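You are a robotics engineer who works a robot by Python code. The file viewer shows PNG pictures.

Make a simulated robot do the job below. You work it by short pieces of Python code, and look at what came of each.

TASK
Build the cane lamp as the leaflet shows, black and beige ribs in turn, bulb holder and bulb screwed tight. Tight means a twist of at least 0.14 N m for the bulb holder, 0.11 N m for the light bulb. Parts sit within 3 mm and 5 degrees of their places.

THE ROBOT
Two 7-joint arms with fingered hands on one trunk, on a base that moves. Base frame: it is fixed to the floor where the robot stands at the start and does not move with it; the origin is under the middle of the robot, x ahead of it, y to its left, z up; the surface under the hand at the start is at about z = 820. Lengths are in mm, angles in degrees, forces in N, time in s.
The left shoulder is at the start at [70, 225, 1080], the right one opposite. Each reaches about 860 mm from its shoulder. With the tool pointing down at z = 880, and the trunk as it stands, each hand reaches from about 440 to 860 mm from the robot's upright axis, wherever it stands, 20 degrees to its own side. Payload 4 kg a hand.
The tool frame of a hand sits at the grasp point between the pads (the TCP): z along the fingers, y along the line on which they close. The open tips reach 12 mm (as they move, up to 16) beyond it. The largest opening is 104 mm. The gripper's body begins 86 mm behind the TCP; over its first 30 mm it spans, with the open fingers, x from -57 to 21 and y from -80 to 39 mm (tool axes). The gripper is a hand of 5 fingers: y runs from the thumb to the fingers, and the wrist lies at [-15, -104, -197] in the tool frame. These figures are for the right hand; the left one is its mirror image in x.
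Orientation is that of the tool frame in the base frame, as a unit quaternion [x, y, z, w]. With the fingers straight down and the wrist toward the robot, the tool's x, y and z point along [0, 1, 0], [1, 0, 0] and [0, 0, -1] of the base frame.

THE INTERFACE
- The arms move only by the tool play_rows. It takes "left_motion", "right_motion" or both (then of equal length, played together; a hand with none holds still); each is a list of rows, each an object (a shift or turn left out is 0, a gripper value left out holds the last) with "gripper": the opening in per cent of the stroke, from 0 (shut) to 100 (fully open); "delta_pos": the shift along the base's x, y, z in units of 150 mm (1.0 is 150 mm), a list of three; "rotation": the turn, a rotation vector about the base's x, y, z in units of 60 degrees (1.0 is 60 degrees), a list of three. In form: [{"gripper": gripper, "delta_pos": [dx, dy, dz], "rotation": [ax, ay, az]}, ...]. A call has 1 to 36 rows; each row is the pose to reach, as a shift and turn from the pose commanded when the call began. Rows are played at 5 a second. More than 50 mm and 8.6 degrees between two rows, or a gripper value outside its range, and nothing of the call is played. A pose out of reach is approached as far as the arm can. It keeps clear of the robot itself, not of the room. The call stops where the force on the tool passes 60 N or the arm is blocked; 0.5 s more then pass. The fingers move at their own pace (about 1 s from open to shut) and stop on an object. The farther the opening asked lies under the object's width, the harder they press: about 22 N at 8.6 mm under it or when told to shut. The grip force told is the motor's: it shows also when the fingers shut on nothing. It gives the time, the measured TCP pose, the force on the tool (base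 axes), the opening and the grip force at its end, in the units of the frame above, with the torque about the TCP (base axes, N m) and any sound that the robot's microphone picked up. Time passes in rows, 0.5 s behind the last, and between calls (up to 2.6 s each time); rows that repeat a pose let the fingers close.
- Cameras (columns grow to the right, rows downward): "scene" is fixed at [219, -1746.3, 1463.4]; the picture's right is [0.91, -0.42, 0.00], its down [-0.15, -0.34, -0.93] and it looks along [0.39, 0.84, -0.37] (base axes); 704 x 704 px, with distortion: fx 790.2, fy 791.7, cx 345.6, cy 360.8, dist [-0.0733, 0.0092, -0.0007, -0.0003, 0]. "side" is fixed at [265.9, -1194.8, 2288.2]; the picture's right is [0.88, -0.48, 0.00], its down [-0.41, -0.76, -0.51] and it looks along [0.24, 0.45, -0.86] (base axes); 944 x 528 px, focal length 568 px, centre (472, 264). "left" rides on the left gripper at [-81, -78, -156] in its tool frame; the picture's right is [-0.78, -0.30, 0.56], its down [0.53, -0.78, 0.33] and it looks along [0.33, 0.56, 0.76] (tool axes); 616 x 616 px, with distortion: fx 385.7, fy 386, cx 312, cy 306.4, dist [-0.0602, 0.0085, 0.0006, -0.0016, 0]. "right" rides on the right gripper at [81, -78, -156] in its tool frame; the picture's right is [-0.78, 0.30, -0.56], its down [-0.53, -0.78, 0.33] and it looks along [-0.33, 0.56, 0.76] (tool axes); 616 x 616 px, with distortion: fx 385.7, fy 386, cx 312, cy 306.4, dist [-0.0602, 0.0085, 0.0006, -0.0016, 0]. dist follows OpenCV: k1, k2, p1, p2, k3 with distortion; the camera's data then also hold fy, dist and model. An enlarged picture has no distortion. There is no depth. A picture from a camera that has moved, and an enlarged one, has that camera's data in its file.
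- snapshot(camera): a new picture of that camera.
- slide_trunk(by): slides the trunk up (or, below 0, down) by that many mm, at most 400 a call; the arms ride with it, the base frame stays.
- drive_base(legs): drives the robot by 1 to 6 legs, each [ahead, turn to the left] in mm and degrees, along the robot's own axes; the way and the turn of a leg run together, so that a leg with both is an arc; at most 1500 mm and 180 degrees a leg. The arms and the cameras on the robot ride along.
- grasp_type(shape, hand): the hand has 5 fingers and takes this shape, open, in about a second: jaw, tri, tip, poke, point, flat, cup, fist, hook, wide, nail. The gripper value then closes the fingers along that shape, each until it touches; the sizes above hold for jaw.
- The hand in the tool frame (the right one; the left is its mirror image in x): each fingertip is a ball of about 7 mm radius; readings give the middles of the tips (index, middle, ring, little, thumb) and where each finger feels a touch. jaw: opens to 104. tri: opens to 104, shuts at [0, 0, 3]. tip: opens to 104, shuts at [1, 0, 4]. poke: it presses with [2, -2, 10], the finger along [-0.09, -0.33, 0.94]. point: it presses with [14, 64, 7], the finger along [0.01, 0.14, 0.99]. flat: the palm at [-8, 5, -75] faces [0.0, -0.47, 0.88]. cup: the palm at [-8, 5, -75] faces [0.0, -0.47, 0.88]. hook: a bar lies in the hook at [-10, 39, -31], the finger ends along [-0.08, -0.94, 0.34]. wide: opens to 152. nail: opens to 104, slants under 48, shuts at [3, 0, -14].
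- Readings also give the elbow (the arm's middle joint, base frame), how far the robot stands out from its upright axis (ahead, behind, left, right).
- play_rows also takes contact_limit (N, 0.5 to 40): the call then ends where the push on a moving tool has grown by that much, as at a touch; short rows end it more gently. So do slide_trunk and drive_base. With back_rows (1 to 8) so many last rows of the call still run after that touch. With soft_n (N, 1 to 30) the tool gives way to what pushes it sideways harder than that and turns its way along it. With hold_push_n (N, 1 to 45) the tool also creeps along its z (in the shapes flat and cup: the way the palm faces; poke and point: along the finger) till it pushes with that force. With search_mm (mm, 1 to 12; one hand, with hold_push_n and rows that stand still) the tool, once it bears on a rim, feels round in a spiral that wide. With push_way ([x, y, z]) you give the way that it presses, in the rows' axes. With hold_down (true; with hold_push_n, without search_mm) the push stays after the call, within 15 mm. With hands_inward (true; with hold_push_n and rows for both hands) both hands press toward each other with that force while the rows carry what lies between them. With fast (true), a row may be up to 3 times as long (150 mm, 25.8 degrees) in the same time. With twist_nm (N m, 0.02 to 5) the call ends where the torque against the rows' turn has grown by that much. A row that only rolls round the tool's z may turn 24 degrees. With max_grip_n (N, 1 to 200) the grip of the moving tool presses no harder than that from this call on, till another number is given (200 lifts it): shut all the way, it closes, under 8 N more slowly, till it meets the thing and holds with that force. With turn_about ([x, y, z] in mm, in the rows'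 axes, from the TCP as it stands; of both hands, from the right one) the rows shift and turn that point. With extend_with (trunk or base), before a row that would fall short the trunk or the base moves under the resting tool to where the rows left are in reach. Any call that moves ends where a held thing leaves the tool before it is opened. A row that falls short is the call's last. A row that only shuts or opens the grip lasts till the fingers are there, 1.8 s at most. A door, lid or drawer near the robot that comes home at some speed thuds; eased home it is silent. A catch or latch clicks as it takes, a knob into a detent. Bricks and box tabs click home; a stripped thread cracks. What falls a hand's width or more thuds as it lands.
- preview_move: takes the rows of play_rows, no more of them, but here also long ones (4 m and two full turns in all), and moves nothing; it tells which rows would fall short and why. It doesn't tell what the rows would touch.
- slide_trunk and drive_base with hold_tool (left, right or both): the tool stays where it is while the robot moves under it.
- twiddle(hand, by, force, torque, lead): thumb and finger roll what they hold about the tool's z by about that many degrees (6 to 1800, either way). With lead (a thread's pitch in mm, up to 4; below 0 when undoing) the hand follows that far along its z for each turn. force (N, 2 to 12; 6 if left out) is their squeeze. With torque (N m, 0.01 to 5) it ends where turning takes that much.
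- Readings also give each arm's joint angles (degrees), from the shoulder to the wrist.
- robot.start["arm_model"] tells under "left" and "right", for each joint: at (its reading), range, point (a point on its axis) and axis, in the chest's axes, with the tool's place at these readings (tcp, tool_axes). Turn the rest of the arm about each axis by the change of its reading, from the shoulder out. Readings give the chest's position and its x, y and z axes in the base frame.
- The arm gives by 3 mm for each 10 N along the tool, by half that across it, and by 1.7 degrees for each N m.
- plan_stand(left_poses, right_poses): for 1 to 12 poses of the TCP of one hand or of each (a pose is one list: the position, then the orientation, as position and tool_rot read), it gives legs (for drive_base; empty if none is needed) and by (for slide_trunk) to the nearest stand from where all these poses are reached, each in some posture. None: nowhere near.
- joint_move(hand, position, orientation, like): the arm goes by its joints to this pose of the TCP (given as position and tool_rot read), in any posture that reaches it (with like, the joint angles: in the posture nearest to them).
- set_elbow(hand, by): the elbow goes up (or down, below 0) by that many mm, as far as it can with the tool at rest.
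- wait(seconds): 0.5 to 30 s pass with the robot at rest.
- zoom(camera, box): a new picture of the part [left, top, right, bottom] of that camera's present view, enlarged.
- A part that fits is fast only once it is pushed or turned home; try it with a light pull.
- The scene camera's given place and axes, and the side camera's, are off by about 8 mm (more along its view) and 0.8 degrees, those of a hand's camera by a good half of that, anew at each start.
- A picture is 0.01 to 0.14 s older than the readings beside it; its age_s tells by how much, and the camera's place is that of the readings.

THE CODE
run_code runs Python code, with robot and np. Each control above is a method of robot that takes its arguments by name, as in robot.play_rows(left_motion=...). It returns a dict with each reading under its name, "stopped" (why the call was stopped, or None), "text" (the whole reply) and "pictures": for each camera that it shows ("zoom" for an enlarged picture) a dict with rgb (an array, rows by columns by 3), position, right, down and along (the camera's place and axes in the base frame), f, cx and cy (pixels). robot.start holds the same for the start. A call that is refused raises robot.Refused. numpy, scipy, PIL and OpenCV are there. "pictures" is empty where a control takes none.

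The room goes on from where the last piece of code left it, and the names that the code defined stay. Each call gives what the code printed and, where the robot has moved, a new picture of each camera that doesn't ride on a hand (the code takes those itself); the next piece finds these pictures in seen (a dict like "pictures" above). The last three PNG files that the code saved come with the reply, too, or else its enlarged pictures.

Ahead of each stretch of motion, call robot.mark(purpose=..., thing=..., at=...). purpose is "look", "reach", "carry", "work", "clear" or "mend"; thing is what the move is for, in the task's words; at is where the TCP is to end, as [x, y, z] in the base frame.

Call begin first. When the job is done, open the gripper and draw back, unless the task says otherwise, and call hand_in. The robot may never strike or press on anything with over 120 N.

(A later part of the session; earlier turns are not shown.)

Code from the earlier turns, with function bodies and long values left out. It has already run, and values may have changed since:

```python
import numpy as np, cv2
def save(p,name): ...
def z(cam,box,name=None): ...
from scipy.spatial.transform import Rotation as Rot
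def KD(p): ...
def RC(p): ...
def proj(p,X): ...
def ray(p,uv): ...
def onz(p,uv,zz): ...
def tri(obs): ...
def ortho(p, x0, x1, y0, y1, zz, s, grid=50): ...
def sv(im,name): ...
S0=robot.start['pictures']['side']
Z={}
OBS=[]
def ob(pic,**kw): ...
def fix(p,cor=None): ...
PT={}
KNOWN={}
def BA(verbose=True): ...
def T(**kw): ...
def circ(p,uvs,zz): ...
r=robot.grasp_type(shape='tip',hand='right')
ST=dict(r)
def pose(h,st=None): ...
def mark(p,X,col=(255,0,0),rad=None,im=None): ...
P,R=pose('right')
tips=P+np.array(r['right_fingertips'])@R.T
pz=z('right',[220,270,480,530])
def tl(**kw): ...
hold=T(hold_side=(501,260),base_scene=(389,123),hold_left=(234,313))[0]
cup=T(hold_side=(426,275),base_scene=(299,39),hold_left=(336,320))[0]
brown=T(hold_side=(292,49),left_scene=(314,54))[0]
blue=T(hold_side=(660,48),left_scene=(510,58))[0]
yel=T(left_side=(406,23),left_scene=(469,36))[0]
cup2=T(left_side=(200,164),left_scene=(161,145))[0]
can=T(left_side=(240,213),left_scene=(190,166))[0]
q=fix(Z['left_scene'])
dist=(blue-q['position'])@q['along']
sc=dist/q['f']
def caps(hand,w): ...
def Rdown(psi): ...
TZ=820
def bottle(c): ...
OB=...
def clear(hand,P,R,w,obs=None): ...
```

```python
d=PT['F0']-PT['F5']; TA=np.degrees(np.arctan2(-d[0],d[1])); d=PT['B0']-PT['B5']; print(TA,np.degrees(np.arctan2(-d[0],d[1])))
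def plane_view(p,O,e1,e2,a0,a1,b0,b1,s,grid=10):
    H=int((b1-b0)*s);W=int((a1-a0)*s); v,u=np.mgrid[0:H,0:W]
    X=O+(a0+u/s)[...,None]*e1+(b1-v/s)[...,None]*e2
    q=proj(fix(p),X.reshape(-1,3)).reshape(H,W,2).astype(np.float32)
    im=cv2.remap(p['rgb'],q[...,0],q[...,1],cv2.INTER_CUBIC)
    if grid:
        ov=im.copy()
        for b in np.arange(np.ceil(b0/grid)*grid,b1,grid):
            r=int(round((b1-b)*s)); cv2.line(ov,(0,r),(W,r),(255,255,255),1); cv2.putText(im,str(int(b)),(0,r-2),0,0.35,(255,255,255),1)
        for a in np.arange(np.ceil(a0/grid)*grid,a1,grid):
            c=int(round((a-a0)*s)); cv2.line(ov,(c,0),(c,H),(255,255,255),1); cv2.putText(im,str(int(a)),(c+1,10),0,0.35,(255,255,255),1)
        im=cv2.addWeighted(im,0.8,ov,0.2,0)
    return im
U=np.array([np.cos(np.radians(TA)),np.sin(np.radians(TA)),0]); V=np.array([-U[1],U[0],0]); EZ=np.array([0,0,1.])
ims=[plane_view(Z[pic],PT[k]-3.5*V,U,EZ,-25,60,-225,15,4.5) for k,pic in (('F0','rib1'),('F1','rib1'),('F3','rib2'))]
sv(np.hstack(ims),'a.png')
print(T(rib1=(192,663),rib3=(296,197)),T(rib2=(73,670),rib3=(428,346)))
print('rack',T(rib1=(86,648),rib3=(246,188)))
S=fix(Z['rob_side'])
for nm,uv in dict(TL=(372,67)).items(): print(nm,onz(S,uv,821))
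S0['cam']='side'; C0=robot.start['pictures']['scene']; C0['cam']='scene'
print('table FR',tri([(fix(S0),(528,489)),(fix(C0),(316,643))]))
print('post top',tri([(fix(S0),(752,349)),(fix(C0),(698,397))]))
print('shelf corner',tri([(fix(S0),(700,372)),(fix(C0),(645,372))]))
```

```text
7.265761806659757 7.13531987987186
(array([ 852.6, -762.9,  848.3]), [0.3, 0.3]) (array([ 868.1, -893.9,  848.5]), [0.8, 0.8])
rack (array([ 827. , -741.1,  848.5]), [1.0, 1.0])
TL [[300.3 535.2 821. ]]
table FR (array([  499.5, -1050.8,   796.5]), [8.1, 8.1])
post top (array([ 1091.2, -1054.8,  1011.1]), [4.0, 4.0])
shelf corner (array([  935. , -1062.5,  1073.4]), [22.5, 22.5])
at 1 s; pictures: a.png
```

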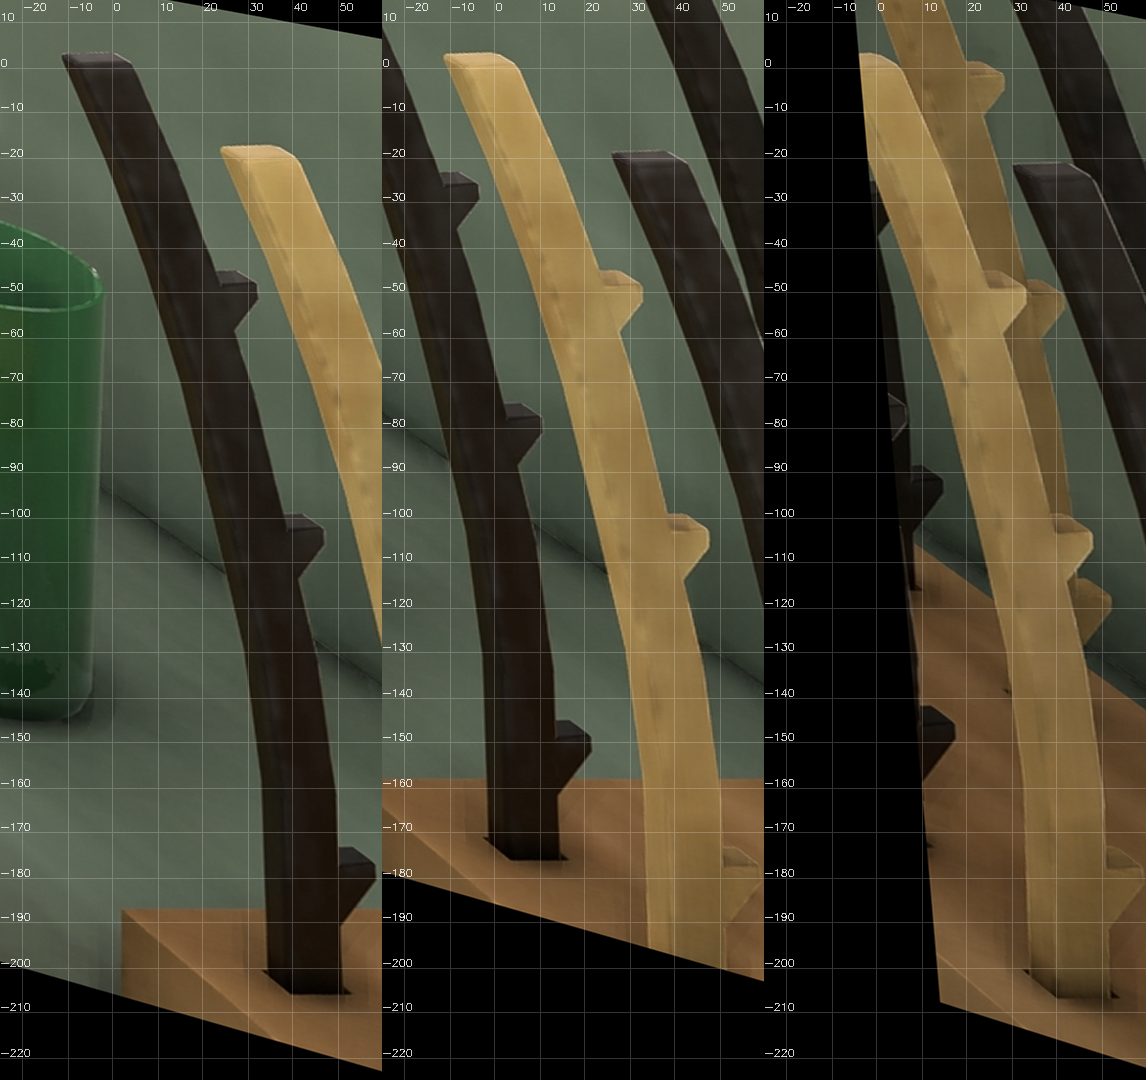

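```python
from scipy.spatial.transform import Slerp
LOG=[]
def upd(r,show=True,h=None):
    global ST
    ST.update({k:v for k,v in r.items() if k!='pictures'}); LOG.append(r['text'])
    if show:
        hs=[h] if h else ['left','right']
        skip=('fingertips','elbow','chest','stands out','trunk travel','_shape')
        L=[l for l in r['text'].split('\n') if not any(s in l.split(':')[0] for s in skip) and not any(l.startswith(o+'_') for o in ('left','right') if o not in hs)]
        print(' | '.join(L)); 
        if r['stopped']: print('STOPPED:',r['stopped'])
    return r
def path_rows(P0,R0,wps,g0=None,v=42,w=7.5,ease=True):
    # wps: list of dict(p,R,g,blend,v); returns list of (p,R,g) a row each
    Ps=[np.array(P0,float)];Rs=[R0];Gs=[g0];Bs=[0];Vs=[v]
    for x in wps:
        Ps.append(np.array(x.get('p',Ps[-1]),float));Rs.append(x.get('R',Rs[-1]));Gs.append(x.get('g',Gs[-1]));Bs.append(x.get('blend',30));Vs.append(x.get('v',v))
    n=len(Ps)-1; N=200; ts=np.linspace(0,n,n*N+1)
    P=np.stack([np.interp(ts,range(n+1),[p[i] for p in Ps]) for i in range(3)],1)
    for k in range(1,n):
        la=np.linalg.norm(Ps[k]-Ps[k-1]);lb=np.linalg.norm(Ps[k+1]-Ps[k])
        if min(la,lb)<1e-6 or Bs[k]<=0: continue
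        fa=min(0.5,Bs[k]/la);fb=min(0.5,Bs[k]/lb); A=Ps[k]+(Ps[k-1]-Ps[k])*fa;B=Ps[k]+(Ps[k+1]-Ps[k])*fb
        m=(ts>=k-fa)&(ts<=k+fb); u=np.where(ts[m]<k,0.5*(ts[m]-k+fa)/fa,0.5+0.5*(ts[m]-k)/fb)[:,None]
        P[m]=(1-u)**2*A+2*u*(1-u)*Ps[k]+u**2*B
    RR=Slerp(range(n+1),Rot.from_matrix(np.array(Rs)))(ts)
    dp=np.linalg.norm(np.diff(P,axis=0),axis=1); da=np.degrees((RR[1:]*RR[:-1].inv()).magnitude())
    vv=np.repeat(Vs[1:],N); dt=np.maximum(dp/vv,da/w)+1e-6
    c=np.r_[0,np.cumsum(dt)]; Tt=c[-1]
    if ease and Tt>1.0:
        ta=min(1.5,Tt/2); m=int(np.ceil(Tt+ta)); t=np.arange(1,m+1)/m*(Tt+ta)
        s=np.where(t<ta,t*t/(2*ta),np.where(t>Tt,Tt-(Tt+ta-t)**2/(2*ta),t-ta/2))
    else:
        m=max(1,int(np.ceil(Tt-1e-3))); s=np.arange(1,m+1)/m*Tt
    u=np.interp(s,c,ts); u[-1]=n
    Pr=np.stack([np.interp(u,ts,P[:,i]) for i in range(3)],1); Rr=Slerp(range(n+1),Rot.from_matrix(np.array(Rs)))(u).as_matrix()
    G=[None if Gs[min(n,int(np.ceil(x-1e-9)))] is None else Gs[min(n,int(np.ceil(x-1e-9)))] for x in u]
    return list(zip(Pr,Rr,G))
def to_rows(P0,R0,L):
    out=[]
    for p,Rm,g in L:
        d={'delta_pos':((p-P0)/150).tolist(),'rotation':(np.degrees(Rot.from_matrix(Rm@R0.T).as_rotvec())/60).tolist()}
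        if g is not None: d['gripper']=float(g)
        out.append(d)
    return out
CMD={}
def cur(h): return CMD[h] if h in CMD else pose(h)
def go(h,wps,preview=False,show=True,v=42,w=7.5,ease=True,hold=0,**kw):
    P0,R0=cur(h); L=path_rows(P0,R0,wps,v=v,w=w,ease=ease); L+=[L[-1]]*hold
    if preview:
        k=int(np.ceil(len(L)/36)); LL=L[::-1][::k][::-1]
        r=robot.preview_move(**{h+'_motion':to_rows(P0,R0,LL)}); print(len(L),'rows;',r['text']); return r
    while L:
        n=len(L) if len(L)<=36 else int(np.ceil(len(L)/np.ceil(len(L)/36)))
        r=robot.play_rows(**{h+'_motion':to_rows(P0,R0,L[:n])},**kw); upd(r,show and (len(L)<=n or bool(r['stopped'])),h)
        P0,R0=L[n-1][:2]; L=L[n:]
        if r['stopped'] or kw.get('hold_push_n') or kw.get('soft_n') or np.linalg.norm(pose(h)[0]-P0)>6: 
            CMD.pop(h,None)
            if L: print('rest not played',len(L))
            break
        CMD[h]=(P0,R0)
    return r
def snap(cam,name=None):
    p=robot.snapshot(camera=cam)['pictures'][cam]; p['cam']=cam
    if name: save(p,name)
    return p
def zz(cam,box,name=None):
    p=z(cam,[int(round(b)) for b in box],name); p['cam']=cam; return p
def zat(cam,X,half,name=None):
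    p=snap(cam); u,v=proj(fix(p),X)[0]; H,W=p['rgb'].shape[:2]; hx=half*W/H
    u=min(max(u,hx),W-hx); v=min(max(v,half),H-half)
    return zz(cam,[u-hx,v-half,u+hx,v+half],name)
def drive(legs,**kw):
    r=robot.drive_base(legs=legs,**kw); CMD.clear(); return upd(r)
def trunk(by,**kw):
    r=robot.slide_trunk(by=by,**kw); CMD.clear(); return upd(r)
robot.mark(purpose='reach',thing='bulb holder',at=[597,479,855])
upd(robot.grasp_type(shape='tip',hand='left'),False)
trunk(150); drive([[140,0]])
print(ST['chest position'])
```

```text
time: 4.2 | left_position: [500.2, 352.6, 1227.3] | left_tool_rot: [0.707, 0.707, 0.0, 0.0] | left_wrist_force: [-0.2, 0.0, 0.7] | left_moment: [0.0, -0.03, 0.0] | left_grip_width: 104.2 | left_grasp_force: 0.0 | left_joint angles: [67.5, 54.0, -18.0, 109.0, 64.5, -114.7, 28.7] | right_position: [412.9, -393.4, 1265.1] | right_tool_rot: [0.707, 0.707, 0.0, -0.001] | right_wrist_force: [0.2, 1.1, 0.2] | right_moment: [0.01, 0.03, 0.01] | right_grip_width: 104.2 | right_grasp_force: 0.1 | right_joint angles: [94.9, 81.6, -47.2, 114.5, -89.5, 101.8, -148.7] | robot x, y, heading: [-0.3, -0.9, 0.2]
time: 6.0 | left_position: [638.7, 352.6, 1227.7] | left_tool_rot: [0.706, 0.708, -0.001, -0.001] | left_wrist_force: [0.0, 0.1, -0.6] | left_moment: [0.02, 0.03, 0.03] | left_grip_width: 104.2 | left_grasp_force: 0.0 | left_joint angles: [67.7, 54.0, -18.1, 109.0, 64.5, -114.8, 28.7] | right_position: [552.6, -393.2, 1264.7] | right_tool_rot: [0.707, 0.708, 0.0, -0.001] | right_wrist_force: [-0.1, 0.6, -1.2] | right_moment: [0.02, 0.06, -0.02] | right_grip_width: 104.2 | right_grasp_force: 0.1 | right_joint angles: [95.0, 81.6, -47.2, 114.5, -89.4, 101.9, -148.6] | robot x, y, heading: [140.6, -0.5, -0.2]
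[140.3, -0.6, 1230.6]
at 6 s; pictures: scene, side
```

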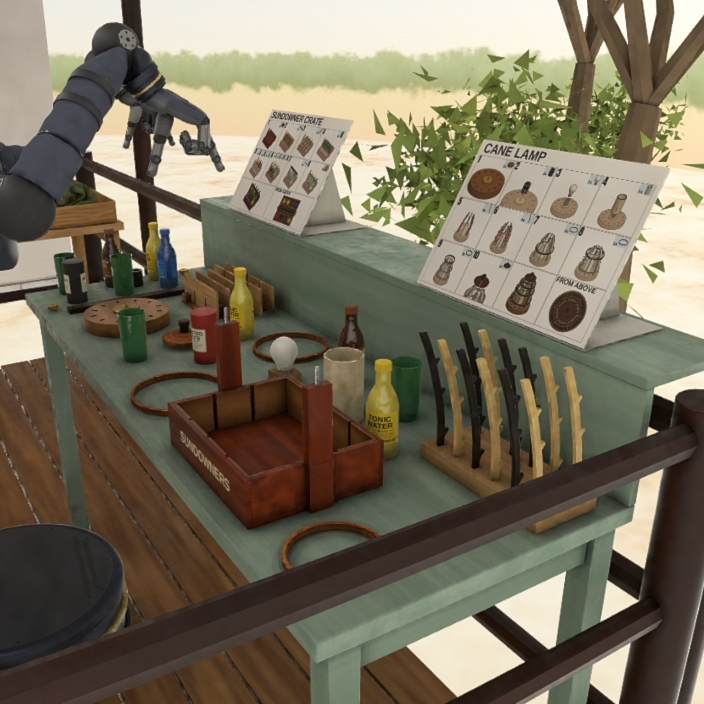

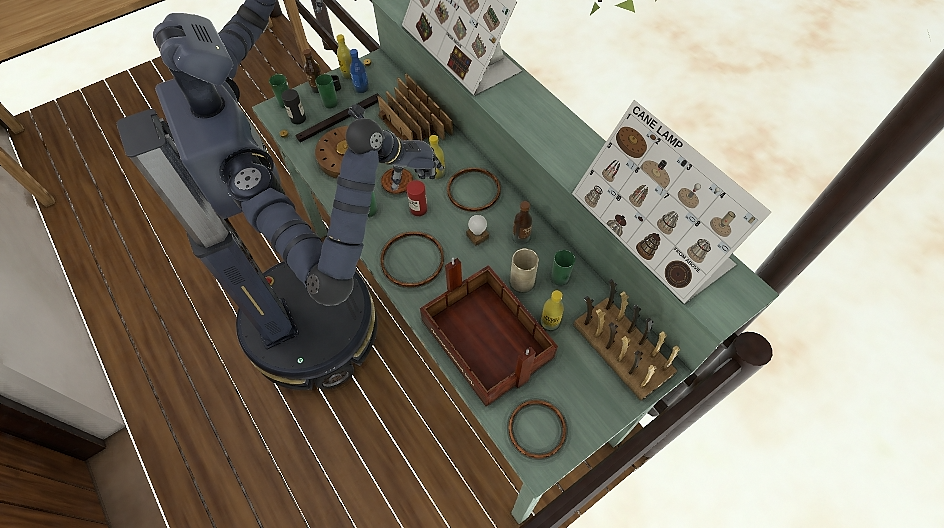

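```python
Z['La']=snap('left','a.png'); Z['Ra']=snap('right','b.png')
go('left',[dict(p=[597,479,1010],R=Rdown(-80),g=50),dict(p=[597,479,855])],preview=True)
```

```text
16 rows; every row is in reach
left fingertips at the last pose, as now bent (base frame): [[606.0, 422.0, 854.0], [604.0, 484.0, 902.0], [619.0, 491.0, 910.0], [630.0, 495.0, 917.0], [585.0, 538.0, 853.0]]
at 6 s; pictures: scene, side, a.png, b.png
```

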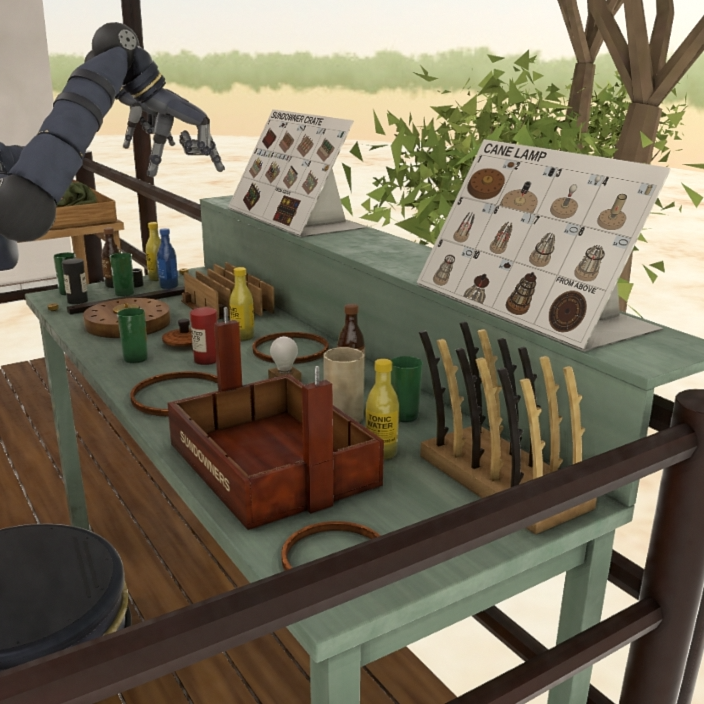

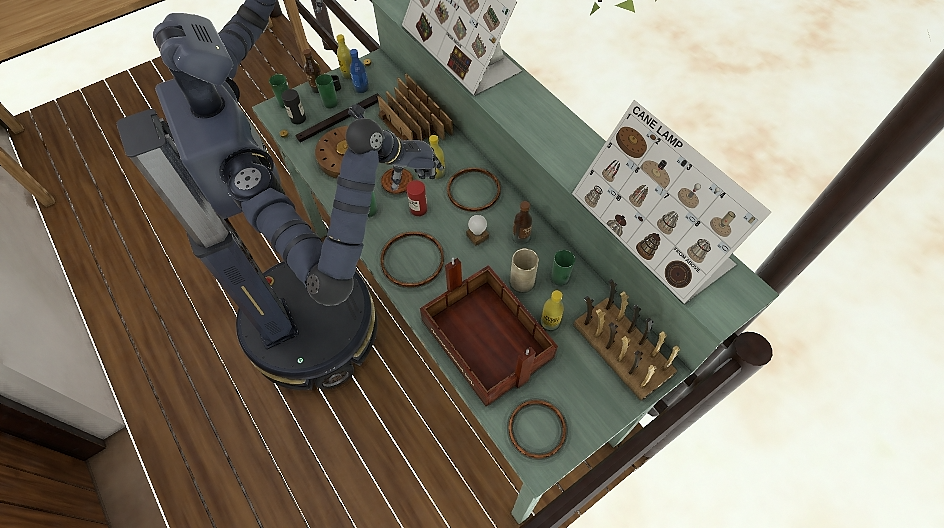

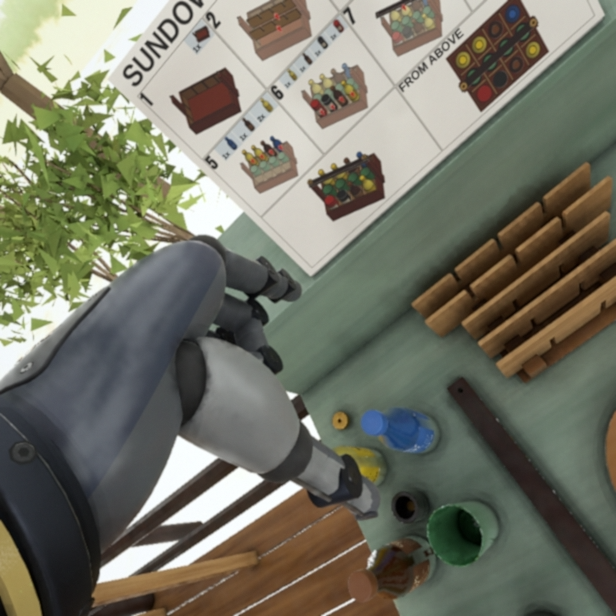

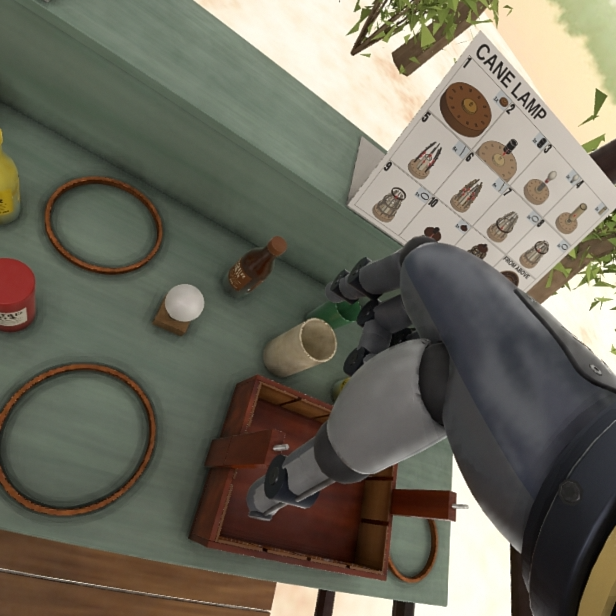

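```python
Z['La1']=zz('left',[320,365,500,545],'a.png'); Z['Ra1']=zz('right',[140,260,360,480],'b.png'); Z['Ra2']=zz('right',[180,400,480,616],'c.png')
```

```text
at 6 s; pictures: a.png, b.png, c.png
```

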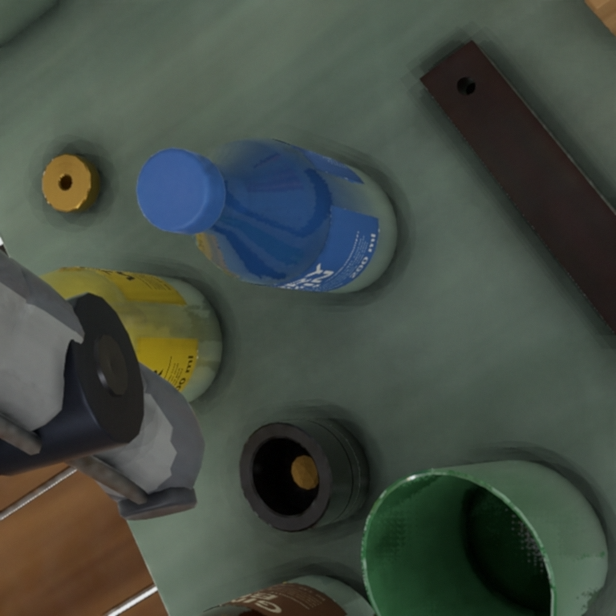

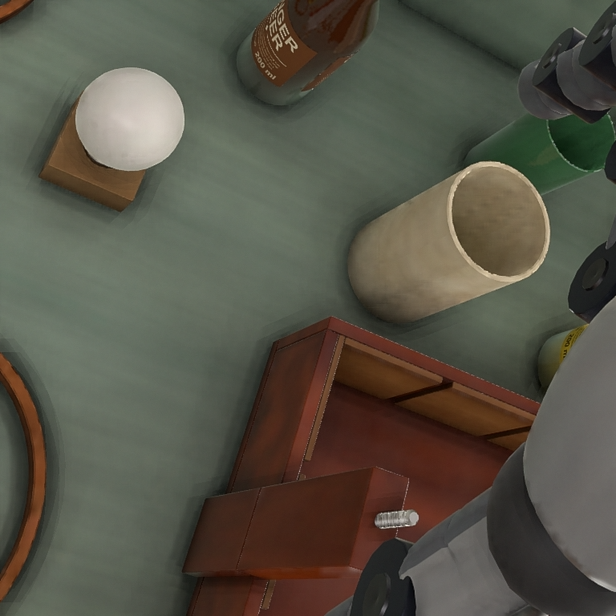

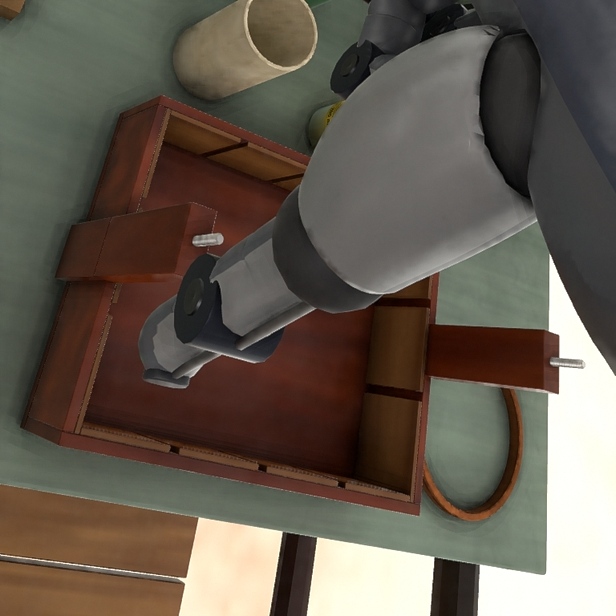

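```python
OBS[:]=[o for o in OBS if not (o[1]=='cNR' and o[0]['cam']=='side')]
ob('La1',barF=(466,86),nutF=(65,183),hold=(285,477),blue=(176,190,2))
ob('hold_side',hold=(501,260,2),blue=(660,48,2)); ob('left_scene',blue=(510,58,2))
ob('Ra1',cFL=(331,317),scL=(413,518),bulb=(130,119,2)); ob('Ra2',cNL=(60,444),cNLb=(22,428),cNR=(420,514),scR=(583,364))
s=BA(); print(PT['hold'],PT['stud'],PT['cNLb'])
H=PT['hold']
go('left',[dict(p=[H[0],H[1],1005],R=Rdown(-80),g=50)]); print(ST['left_fingertips'])
Z['Lb']=snap('left','a.png'); Z['Lb1']=zat('left',H,70,'b.png')
```

```text
cost 22.9 n 142
scene [4.32, -0.31, 4.49, -0.17, 0.33, 0.0]
side [-0.83, -2.52, -2.11, -0.12, -0.19, 0.3]
left [-1.36, -1.01, -2.66, 0.16, 0.1, 0.24]
right [2.33, -2.14, -6.75, -0.08, -0.32, -0.01]
outliers [('side', 'blkNR', array([-0.9,  4.6]))]
[596.4 480.2 863.4] [511.1 154.9 870.2] [ 460.2 -522.4  821. ]
time: 8.8 | left_position: [595.5, 479.4, 1005.5] | left_tool_rot: [0.996, 0.087, 0.002, 0.003] | left_wrist_force: [-0.1, 1.1, 0.3] | left_moment: [0.02, 0.0, 0.01] | left_grip_width: 51.1 | left_grasp_force: 0.1 | left_joint angles: [31.9, 65.8, -10.5, 76.6, 102.0, -102.2, -78.6] | left joints allow a turn about the tool's z of: [100.0, -260.0] | robot x, y, heading: [140.5, -0.5, -0.2]
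[[0.4, 32.8, 5.0], [8.7, -3.6, -47.0], [24.7, -7.7, -55.8], [36.0, -8.4, -62.4], [-0.6, -34.0, 3.1]]
at 9 s; pictures: scene, side, a.png, b.png
```

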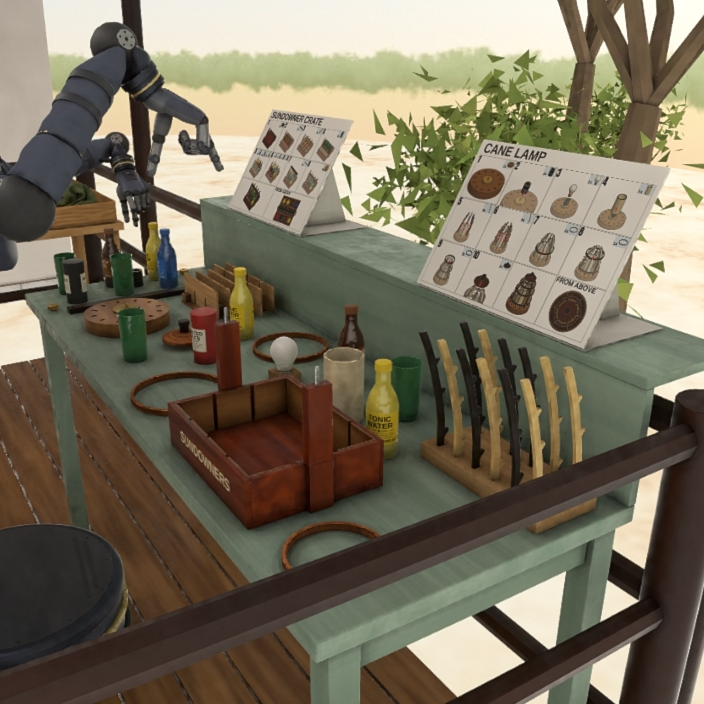

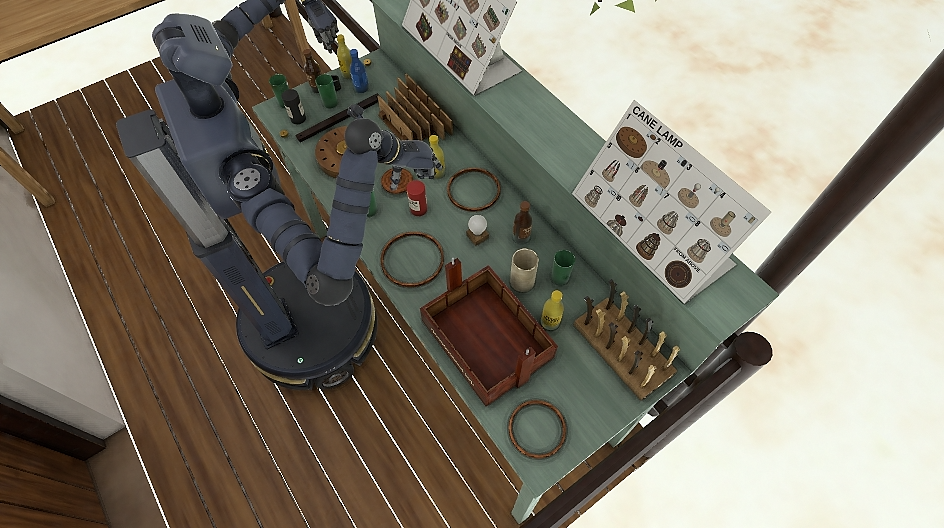

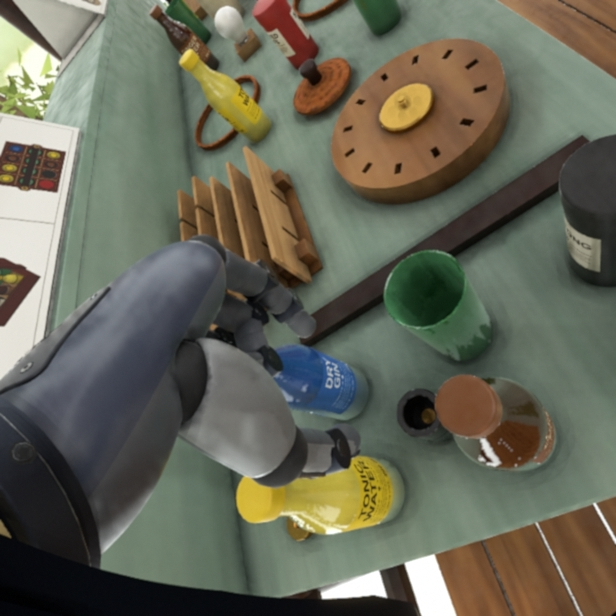

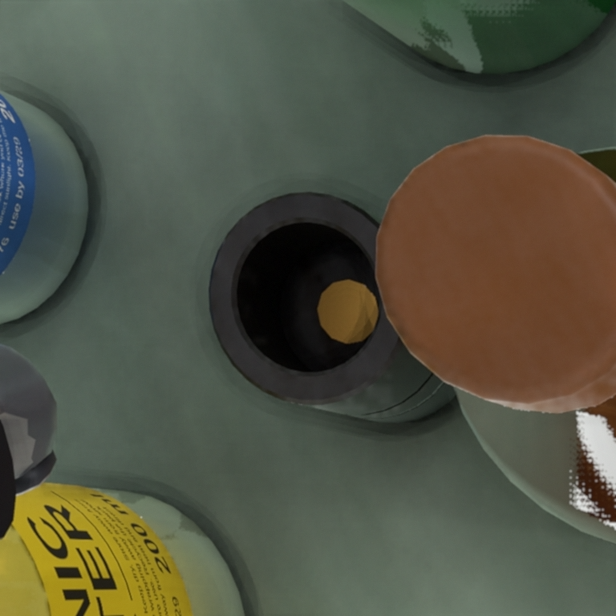

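```python
Z['Lb2']=zz('left',[325,25,515,215],'a.png')
Z['lh_scene']=zz('scene',[80,130,200,250],'b.png')
Z['Lb3']=zz('left',[150,0,350,150],'c.png')
```

```text
at 9 s; pictures: a.png, b.png, c.png
```

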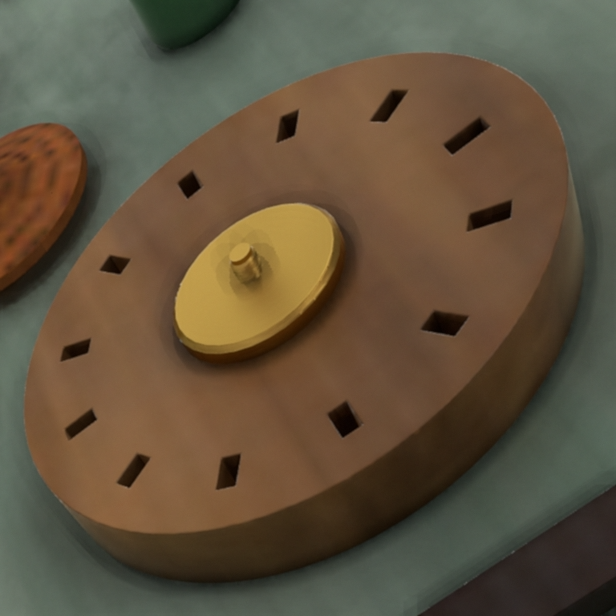

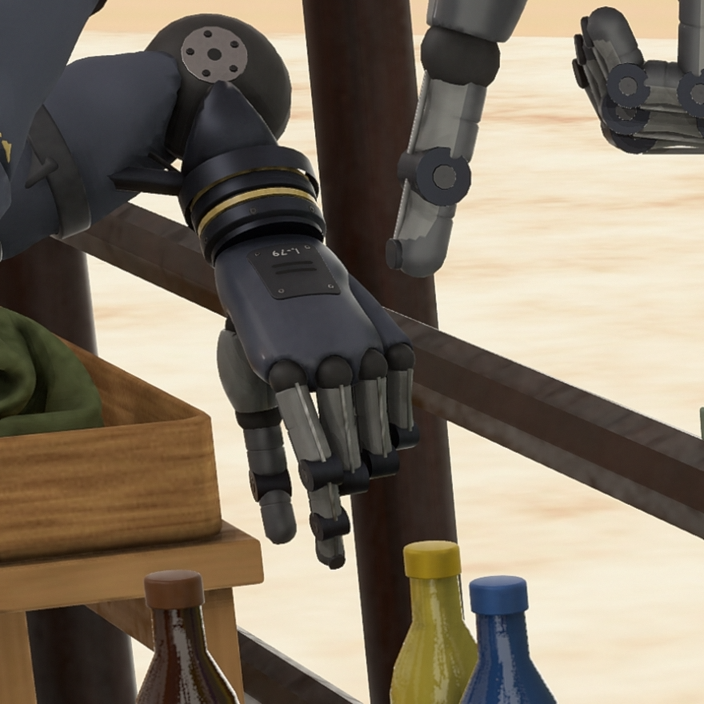

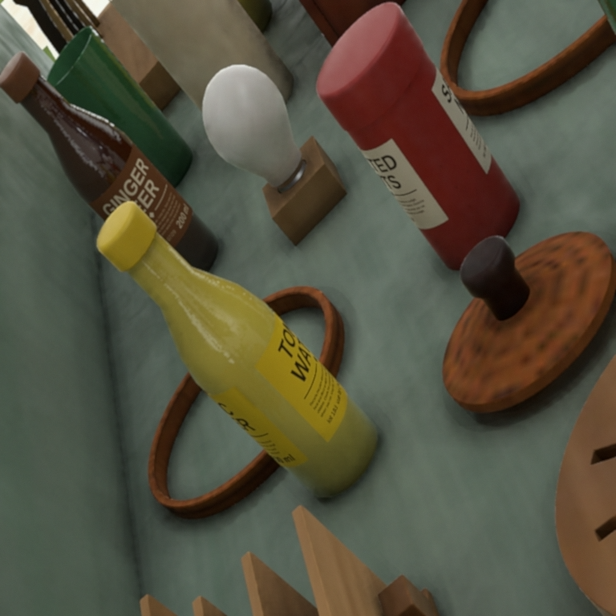

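```python
def ob_slots(pic,uvs,s=1.0):
    p=Z[pic]; C=np.mean([PT[f's{i}'] for i in (2,8)],0)
    for uv in uvs:
        X=onz(fix(p),uv,C[2])[0]; a=np.degrees(np.arctan2(X[1]-C[1],X[0]-C[0])); i=int(round((64.8-a)/30))%12
        OBS.append((p,f's{i}',np.array(uv,float),s))
ob_slots('Lb2',[(287.5,125.5),(388.5,105.5),(466.5,136),(489.5,215),(444.5,323),(344.5,419),(228,471.5),(133.5,470.5),(81,423.5),(75.5,350),(115,265),(189.5,185)])
ob('Lb2',stud=(240,253)); ob('Lb1',hold=(306,297,2))
ob('Lb3',blkNL=(331,168,2),bulb=(246,118,3))
s=BA(); H=PT['hold']; print(H,PT['stud'],PT['cNLb'])
SL=np.array([PT[f's{i}'] for i in range(12)]); C=SL.mean(0); print(C,np.hypot(*(SL-C)[:,:2].T),np.degrees(np.arctan2(*(SL-C)[:,1::-1].T)),SL[:,2])
print(circ(Z['Lb1'],[(209,290),(305,192),(310,403),(236,222),(240,372)],H[2]),circ(Z['Lb1'],[(236,296),(305,222),(310,372)],H[2]))
print('brown',onz(fix(Z['Lb1']),(510,268),982),'yel',onz(fix(Z['Lb']),(250,499),982),'cup',onz(fix(Z['Lb']),(424,290),925))
print(clear('left',H+[0,0,-7],Rdown(-80),51))
```

```text
cost 31.7 n 172
scene [5.32, 1.24, 4.94, -0.1, 0.28, 0.02]
side [-0.96, -0.42, -1.8, -0.03, -0.19, 0.24]
left [-0.56, 0.61, -5.26, 0.27, -0.18, 0.02]
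right [2.45, -2.14, -6.99, -0.05, -0.4, -0.03]
outliers [('side', 'blkNR', array([-0.9,  4.8])), ('left', 'blkNL', array([-6.7, -0.9]))]
[595.4 480.7 864.1] [510.5 154.2 871.6] [ 460.1 -521.8  820.9]
[510.3 153.8 852.9] [80.6 80.5 80.3 80.7 80.2 80.3 80.5 80.6 80.6 80.4 80.5 80.5] [  64.9   35.     5.   -25.1  -55.   -84.9 -115.  -144.7 -175.1  155.1  125.    95. ] [852.8 852.7 852.9 852.8 852.8 853.1 853.2 852.8 852.8 852.8 852.8 852.8]
(array([595.3, 480.3,  18.7]), np.float64(0.06964872559415625)) (array([595.3, 480.4,  13.3]), np.float64(7.034373084024992e-13))
brown [[536.7 509.5 982. ]] yel [[669.4 526.4 982. ]] cup [[548.4 415.7 925. ]]
{'brown': 9.9, 'blue': 13.9, 'yel': 9.9, 'cup': 19.3, 'cup2': 98.9, 'can': 139.7}
at 9 s; pictures: none, as the robot has not moved
```

```python
go('left',[dict(p=[H[0],H[1],856])],v=22)
Z['Lc']=snap('left','a.png'); Z['lh_side']=zz('side',[270,20,400,110],'b.png'); Z['lh_scene']=zz('scene',[80,200,200,320],'c.png')
```

```text
time: 10.9 | left_position: [594.7, 480.3, 855.0] | left_tool_rot: [0.996, 0.089, 0.001, 0.002] | left_wrist_force: [0.4, 0.1, -0.9] | left_moment: [0.01, 0.01, -0.02] | left_grip_width: 51.1 | left_grasp_force: 0.0 | left_joint angles: [21.6, 57.8, -12.6, 67.1, 95.3, -90.7, -93.0] | left joints allow a turn about the tool's z of: [90.0, -180.0] | robot x, y, heading: [140.5, -0.5, -0.2]
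at 11 s; pictures: scene, side, a.png, b.png, c.png
```

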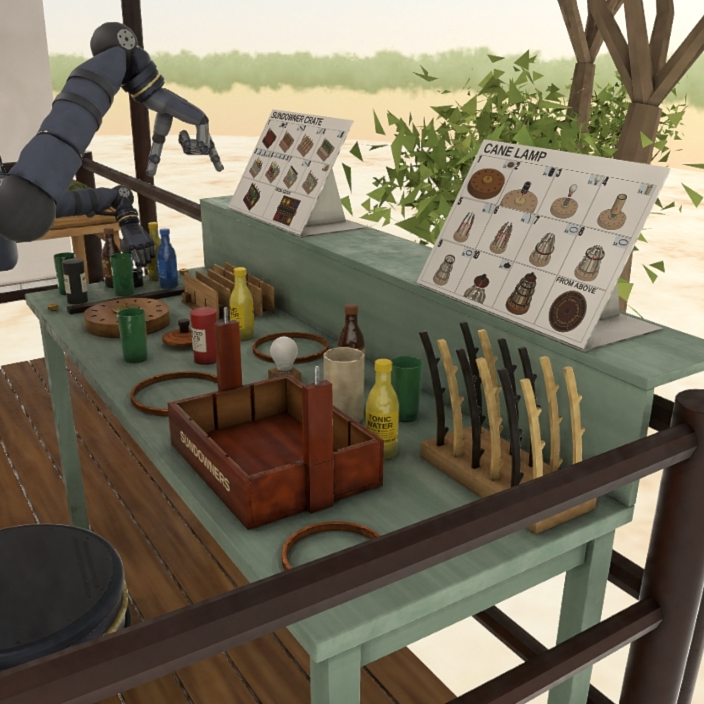

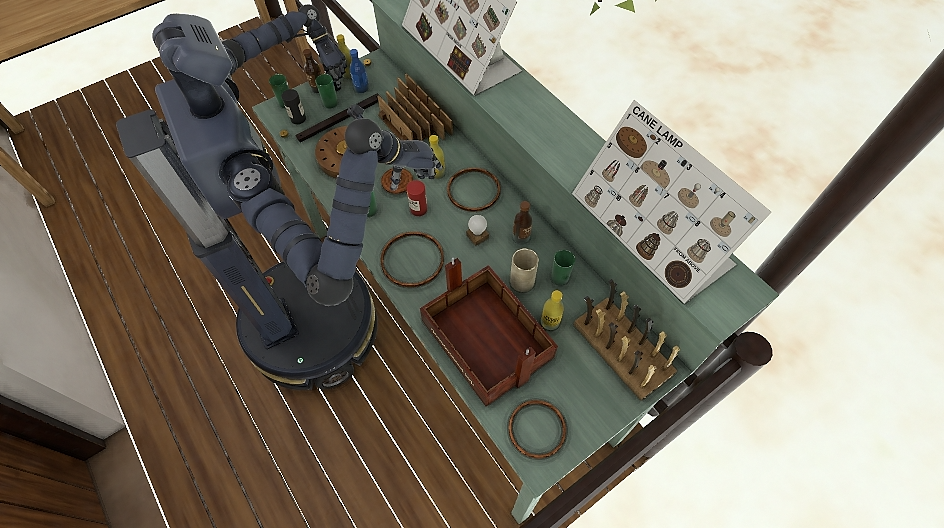

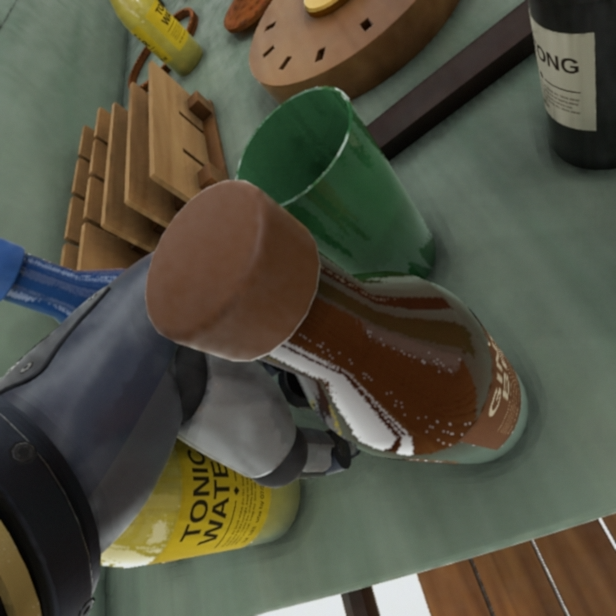

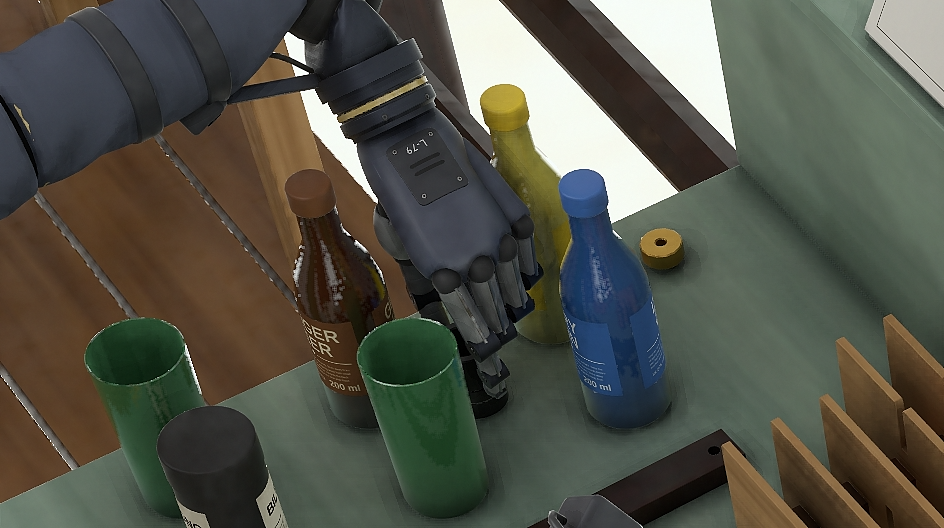

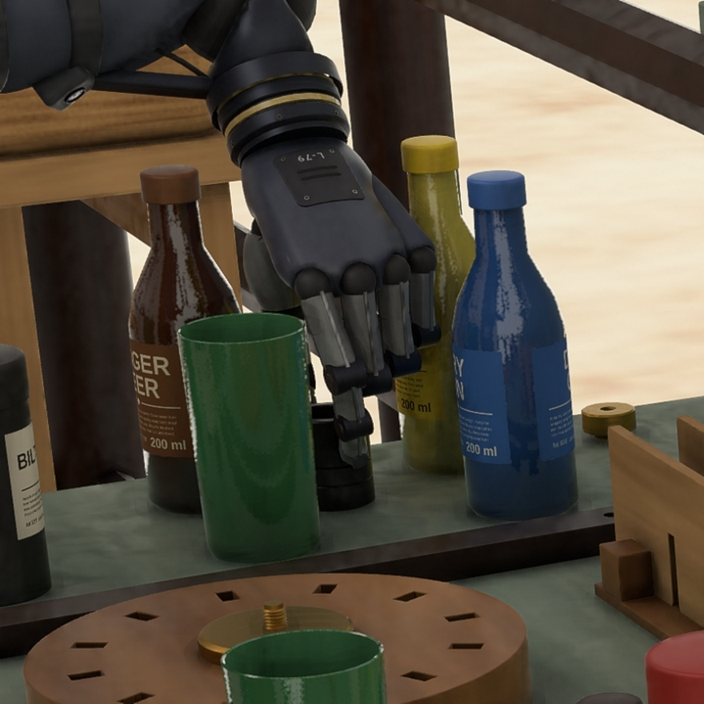

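```python
def grip(h,g,n=1,**kw):
    r=robot.play_rows(**{h+'_motion':[{'gripper':g}]*n},**kw); upd(r,True,h); print(ST[h+'_fingertips'][0],ST[h+'_fingertips'][4]); return r
r=grip('left',0,max_grip_n=14); print(r['text'])
go('left',[dict(p=[H[0],H[1],985],blend=25),dict(p=[C[0]+10,C[1]+40,975],blend=50),dict(p=[C[0],C[1],918])],preview=True)
```

```text
time: 12.2 | left_position: [594.8, 480.1, 855.2] | left_tool_rot: [0.996, 0.089, 0.003, 0.002] | left_wrist_force: [0.3, -0.4, 0.3] | left_mean force: [-0.04, -0.06, 0.06] | left_moment: [-0.03, -0.03, 0.0] | left_grip_width: 34.1 | left_grasp_force: 14.3 | left_touch: [[-0.5, 18.1, 3.3], -, -, -, [-1.5, -19.8, 3.5]] | left_joint angles: [21.6, 57.9, -12.6, 67.2, 95.3, -90.6, -92.9] | left joints allow a turn about the tool's z of: [90.0, -180.0] | robot x, y, heading: [140.5, -0.5, -0.2]
[-0.8, 23.1, 3.5] [-0.1, -23.8, 2.8]
time: 12.2
left_position: [594.8, 480.1, 855.2]
left_tool_rot: [0.996, 0.089, 0.003, 0.002]
left_wrist_force: [0.3, -0.4, 0.3]
left_mean force: [-0.04, -0.06, 0.06]
left_moment: [-0.03, -0.03, 0.0]
left_grip_width: 34.1
left_grasp_force: 14.3
left_shape: tip
left_fingertips: [[-0.8, 23.1, 3.5], [9.1, -3.1, -49.1], [24.4, -7.4, -57.0], [35.9, -7.4, -62.7], [-0.1, -23.8, 2.8]]
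left_touch: [[-0.5, 18.1, 3.3], -, -, -, [-1.5, -19.8, 3.5]]
left_joint angles: [21.6, 57.9, -12.6, 67.2, 95.3, -90.6, -92.9]
left_elbow: [291.6, 502.3, 1069.8]
right_position: [551.0, -392.9, 1265.6]
right_tool_rot: [0.707, 0.708, 0.0, -0.001]
right_wrist_force: [-1.3, -0.1, 0.1]
right_mean force: [-0.11, -0.03, 0.14]
right_moment: [0.0, -0.03, 0.02]
right_grip_width: 104.2
right_grasp_force: 0.1
right_shape: tip
right_fingertips: [[0.7, 57.8, 2.1], [-8.7, -3.8, -47.5], [-24.8, -6.7, -54.9], [-36.7, -7.7, -61.2], [-0.4, -59.8, 1.3]]
right_joint angles: [95.2, 81.4, -47.1, 114.3, -89.4, 102.2, -148.6]
right_elbow: [271.6, -551.7, 1248.3]
left joints allow a turn about the tool's z of: [90.0, -180.0]
trunk travel left (down, up): [-725.0, 215.0]
robot x, y, heading: [140.5, -0.5, -0.2]
stands out: [522.0, 270.0, 646.0, 619.0]
chest position: [139.2, -0.2, 1228.8]
chest axes: [[1.0, 0.0012, -0.0002], [-0.0012, 1.0, -0.0001], [0.0002, 0.0001, 1.0]]
13 rows; every row is in reach
left fingertips at the last pose, as now bent (base frame): [[512.0, 131.0, 915.0], [517.0, 160.0, 967.0], [532.0, 166.0, 975.0], [543.0, 168.0, 981.0], [505.0, 178.0, 915.0]]
at 12 s; pictures: scene, side
```

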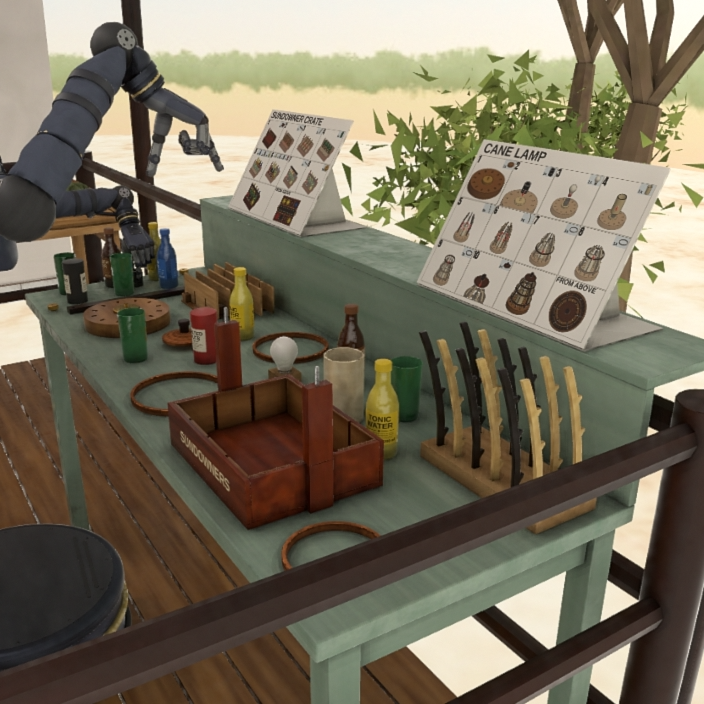

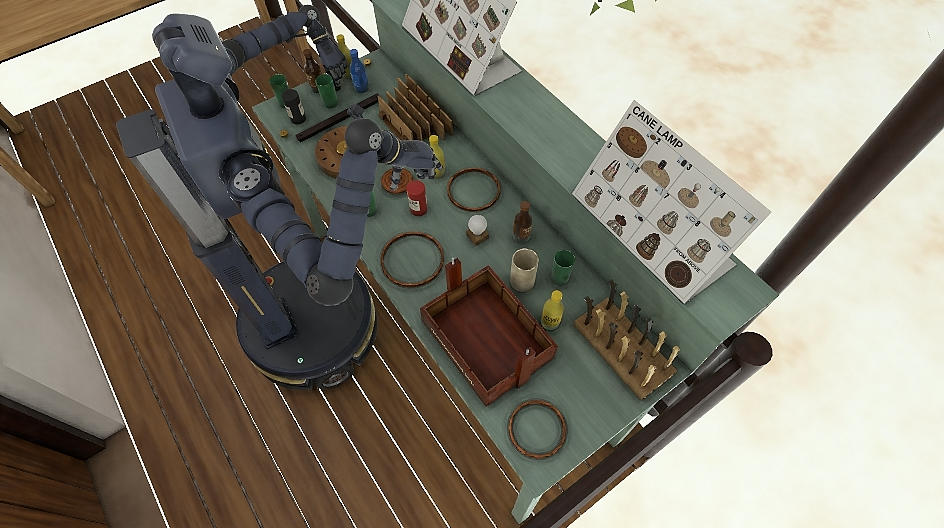

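```python
robot.mark(purpose='carry',thing='bulb holder',at=[C[0],C[1],900])
go('left',[dict(p=[H[0],H[1],995],blend=25,v=28),dict(p=[C[0]+8,C[1]+30,975],blend=50),dict(p=[C[0],C[1],916],v=25)])
print(ST['left_elbow'],ST['left_touch'])
Z['Ld']=snap('left'); Z['Ld1']=zat('left',[C[0],C[1],885],110,'a.png'); Z['h_side']=zat('side',[C[0],C[1],890],40,'b.png'); Z['h_scene']=zat('scene',[C[0],C[1],890],45,'c.png')
```

```text
time: 15.8 | left_position: [510.2, 153.0, 916.6] | left_tool_rot: [0.996, 0.089, 0.001, 0.002] | left_wrist_force: [0.0, 0.3, -0.5] | left_moment: [-0.01, 0.0, -0.01] | left_grip_width: 32.0 | left_grasp_force: 14.1 | left_touch: [[0.6, 19.1, 4.1], -, -, -, [-2.2, -17.6, 2.7]] | left_joint angles: [18.3, 49.0, -28.2, 127.0, 74.8, -77.0, -31.1] | left joints allow a turn about the tool's z of: [190.0, -60.0] | robot x, y, heading: [140.5, -0.5, -0.2]
[292.5, 469.0, 1025.4] [[0.6, 19.1, 4.1], None, None, None, [-2.2, -17.6, 2.7]]
at 16 s; pictures: scene, side, a.png, b.png, c.png
```

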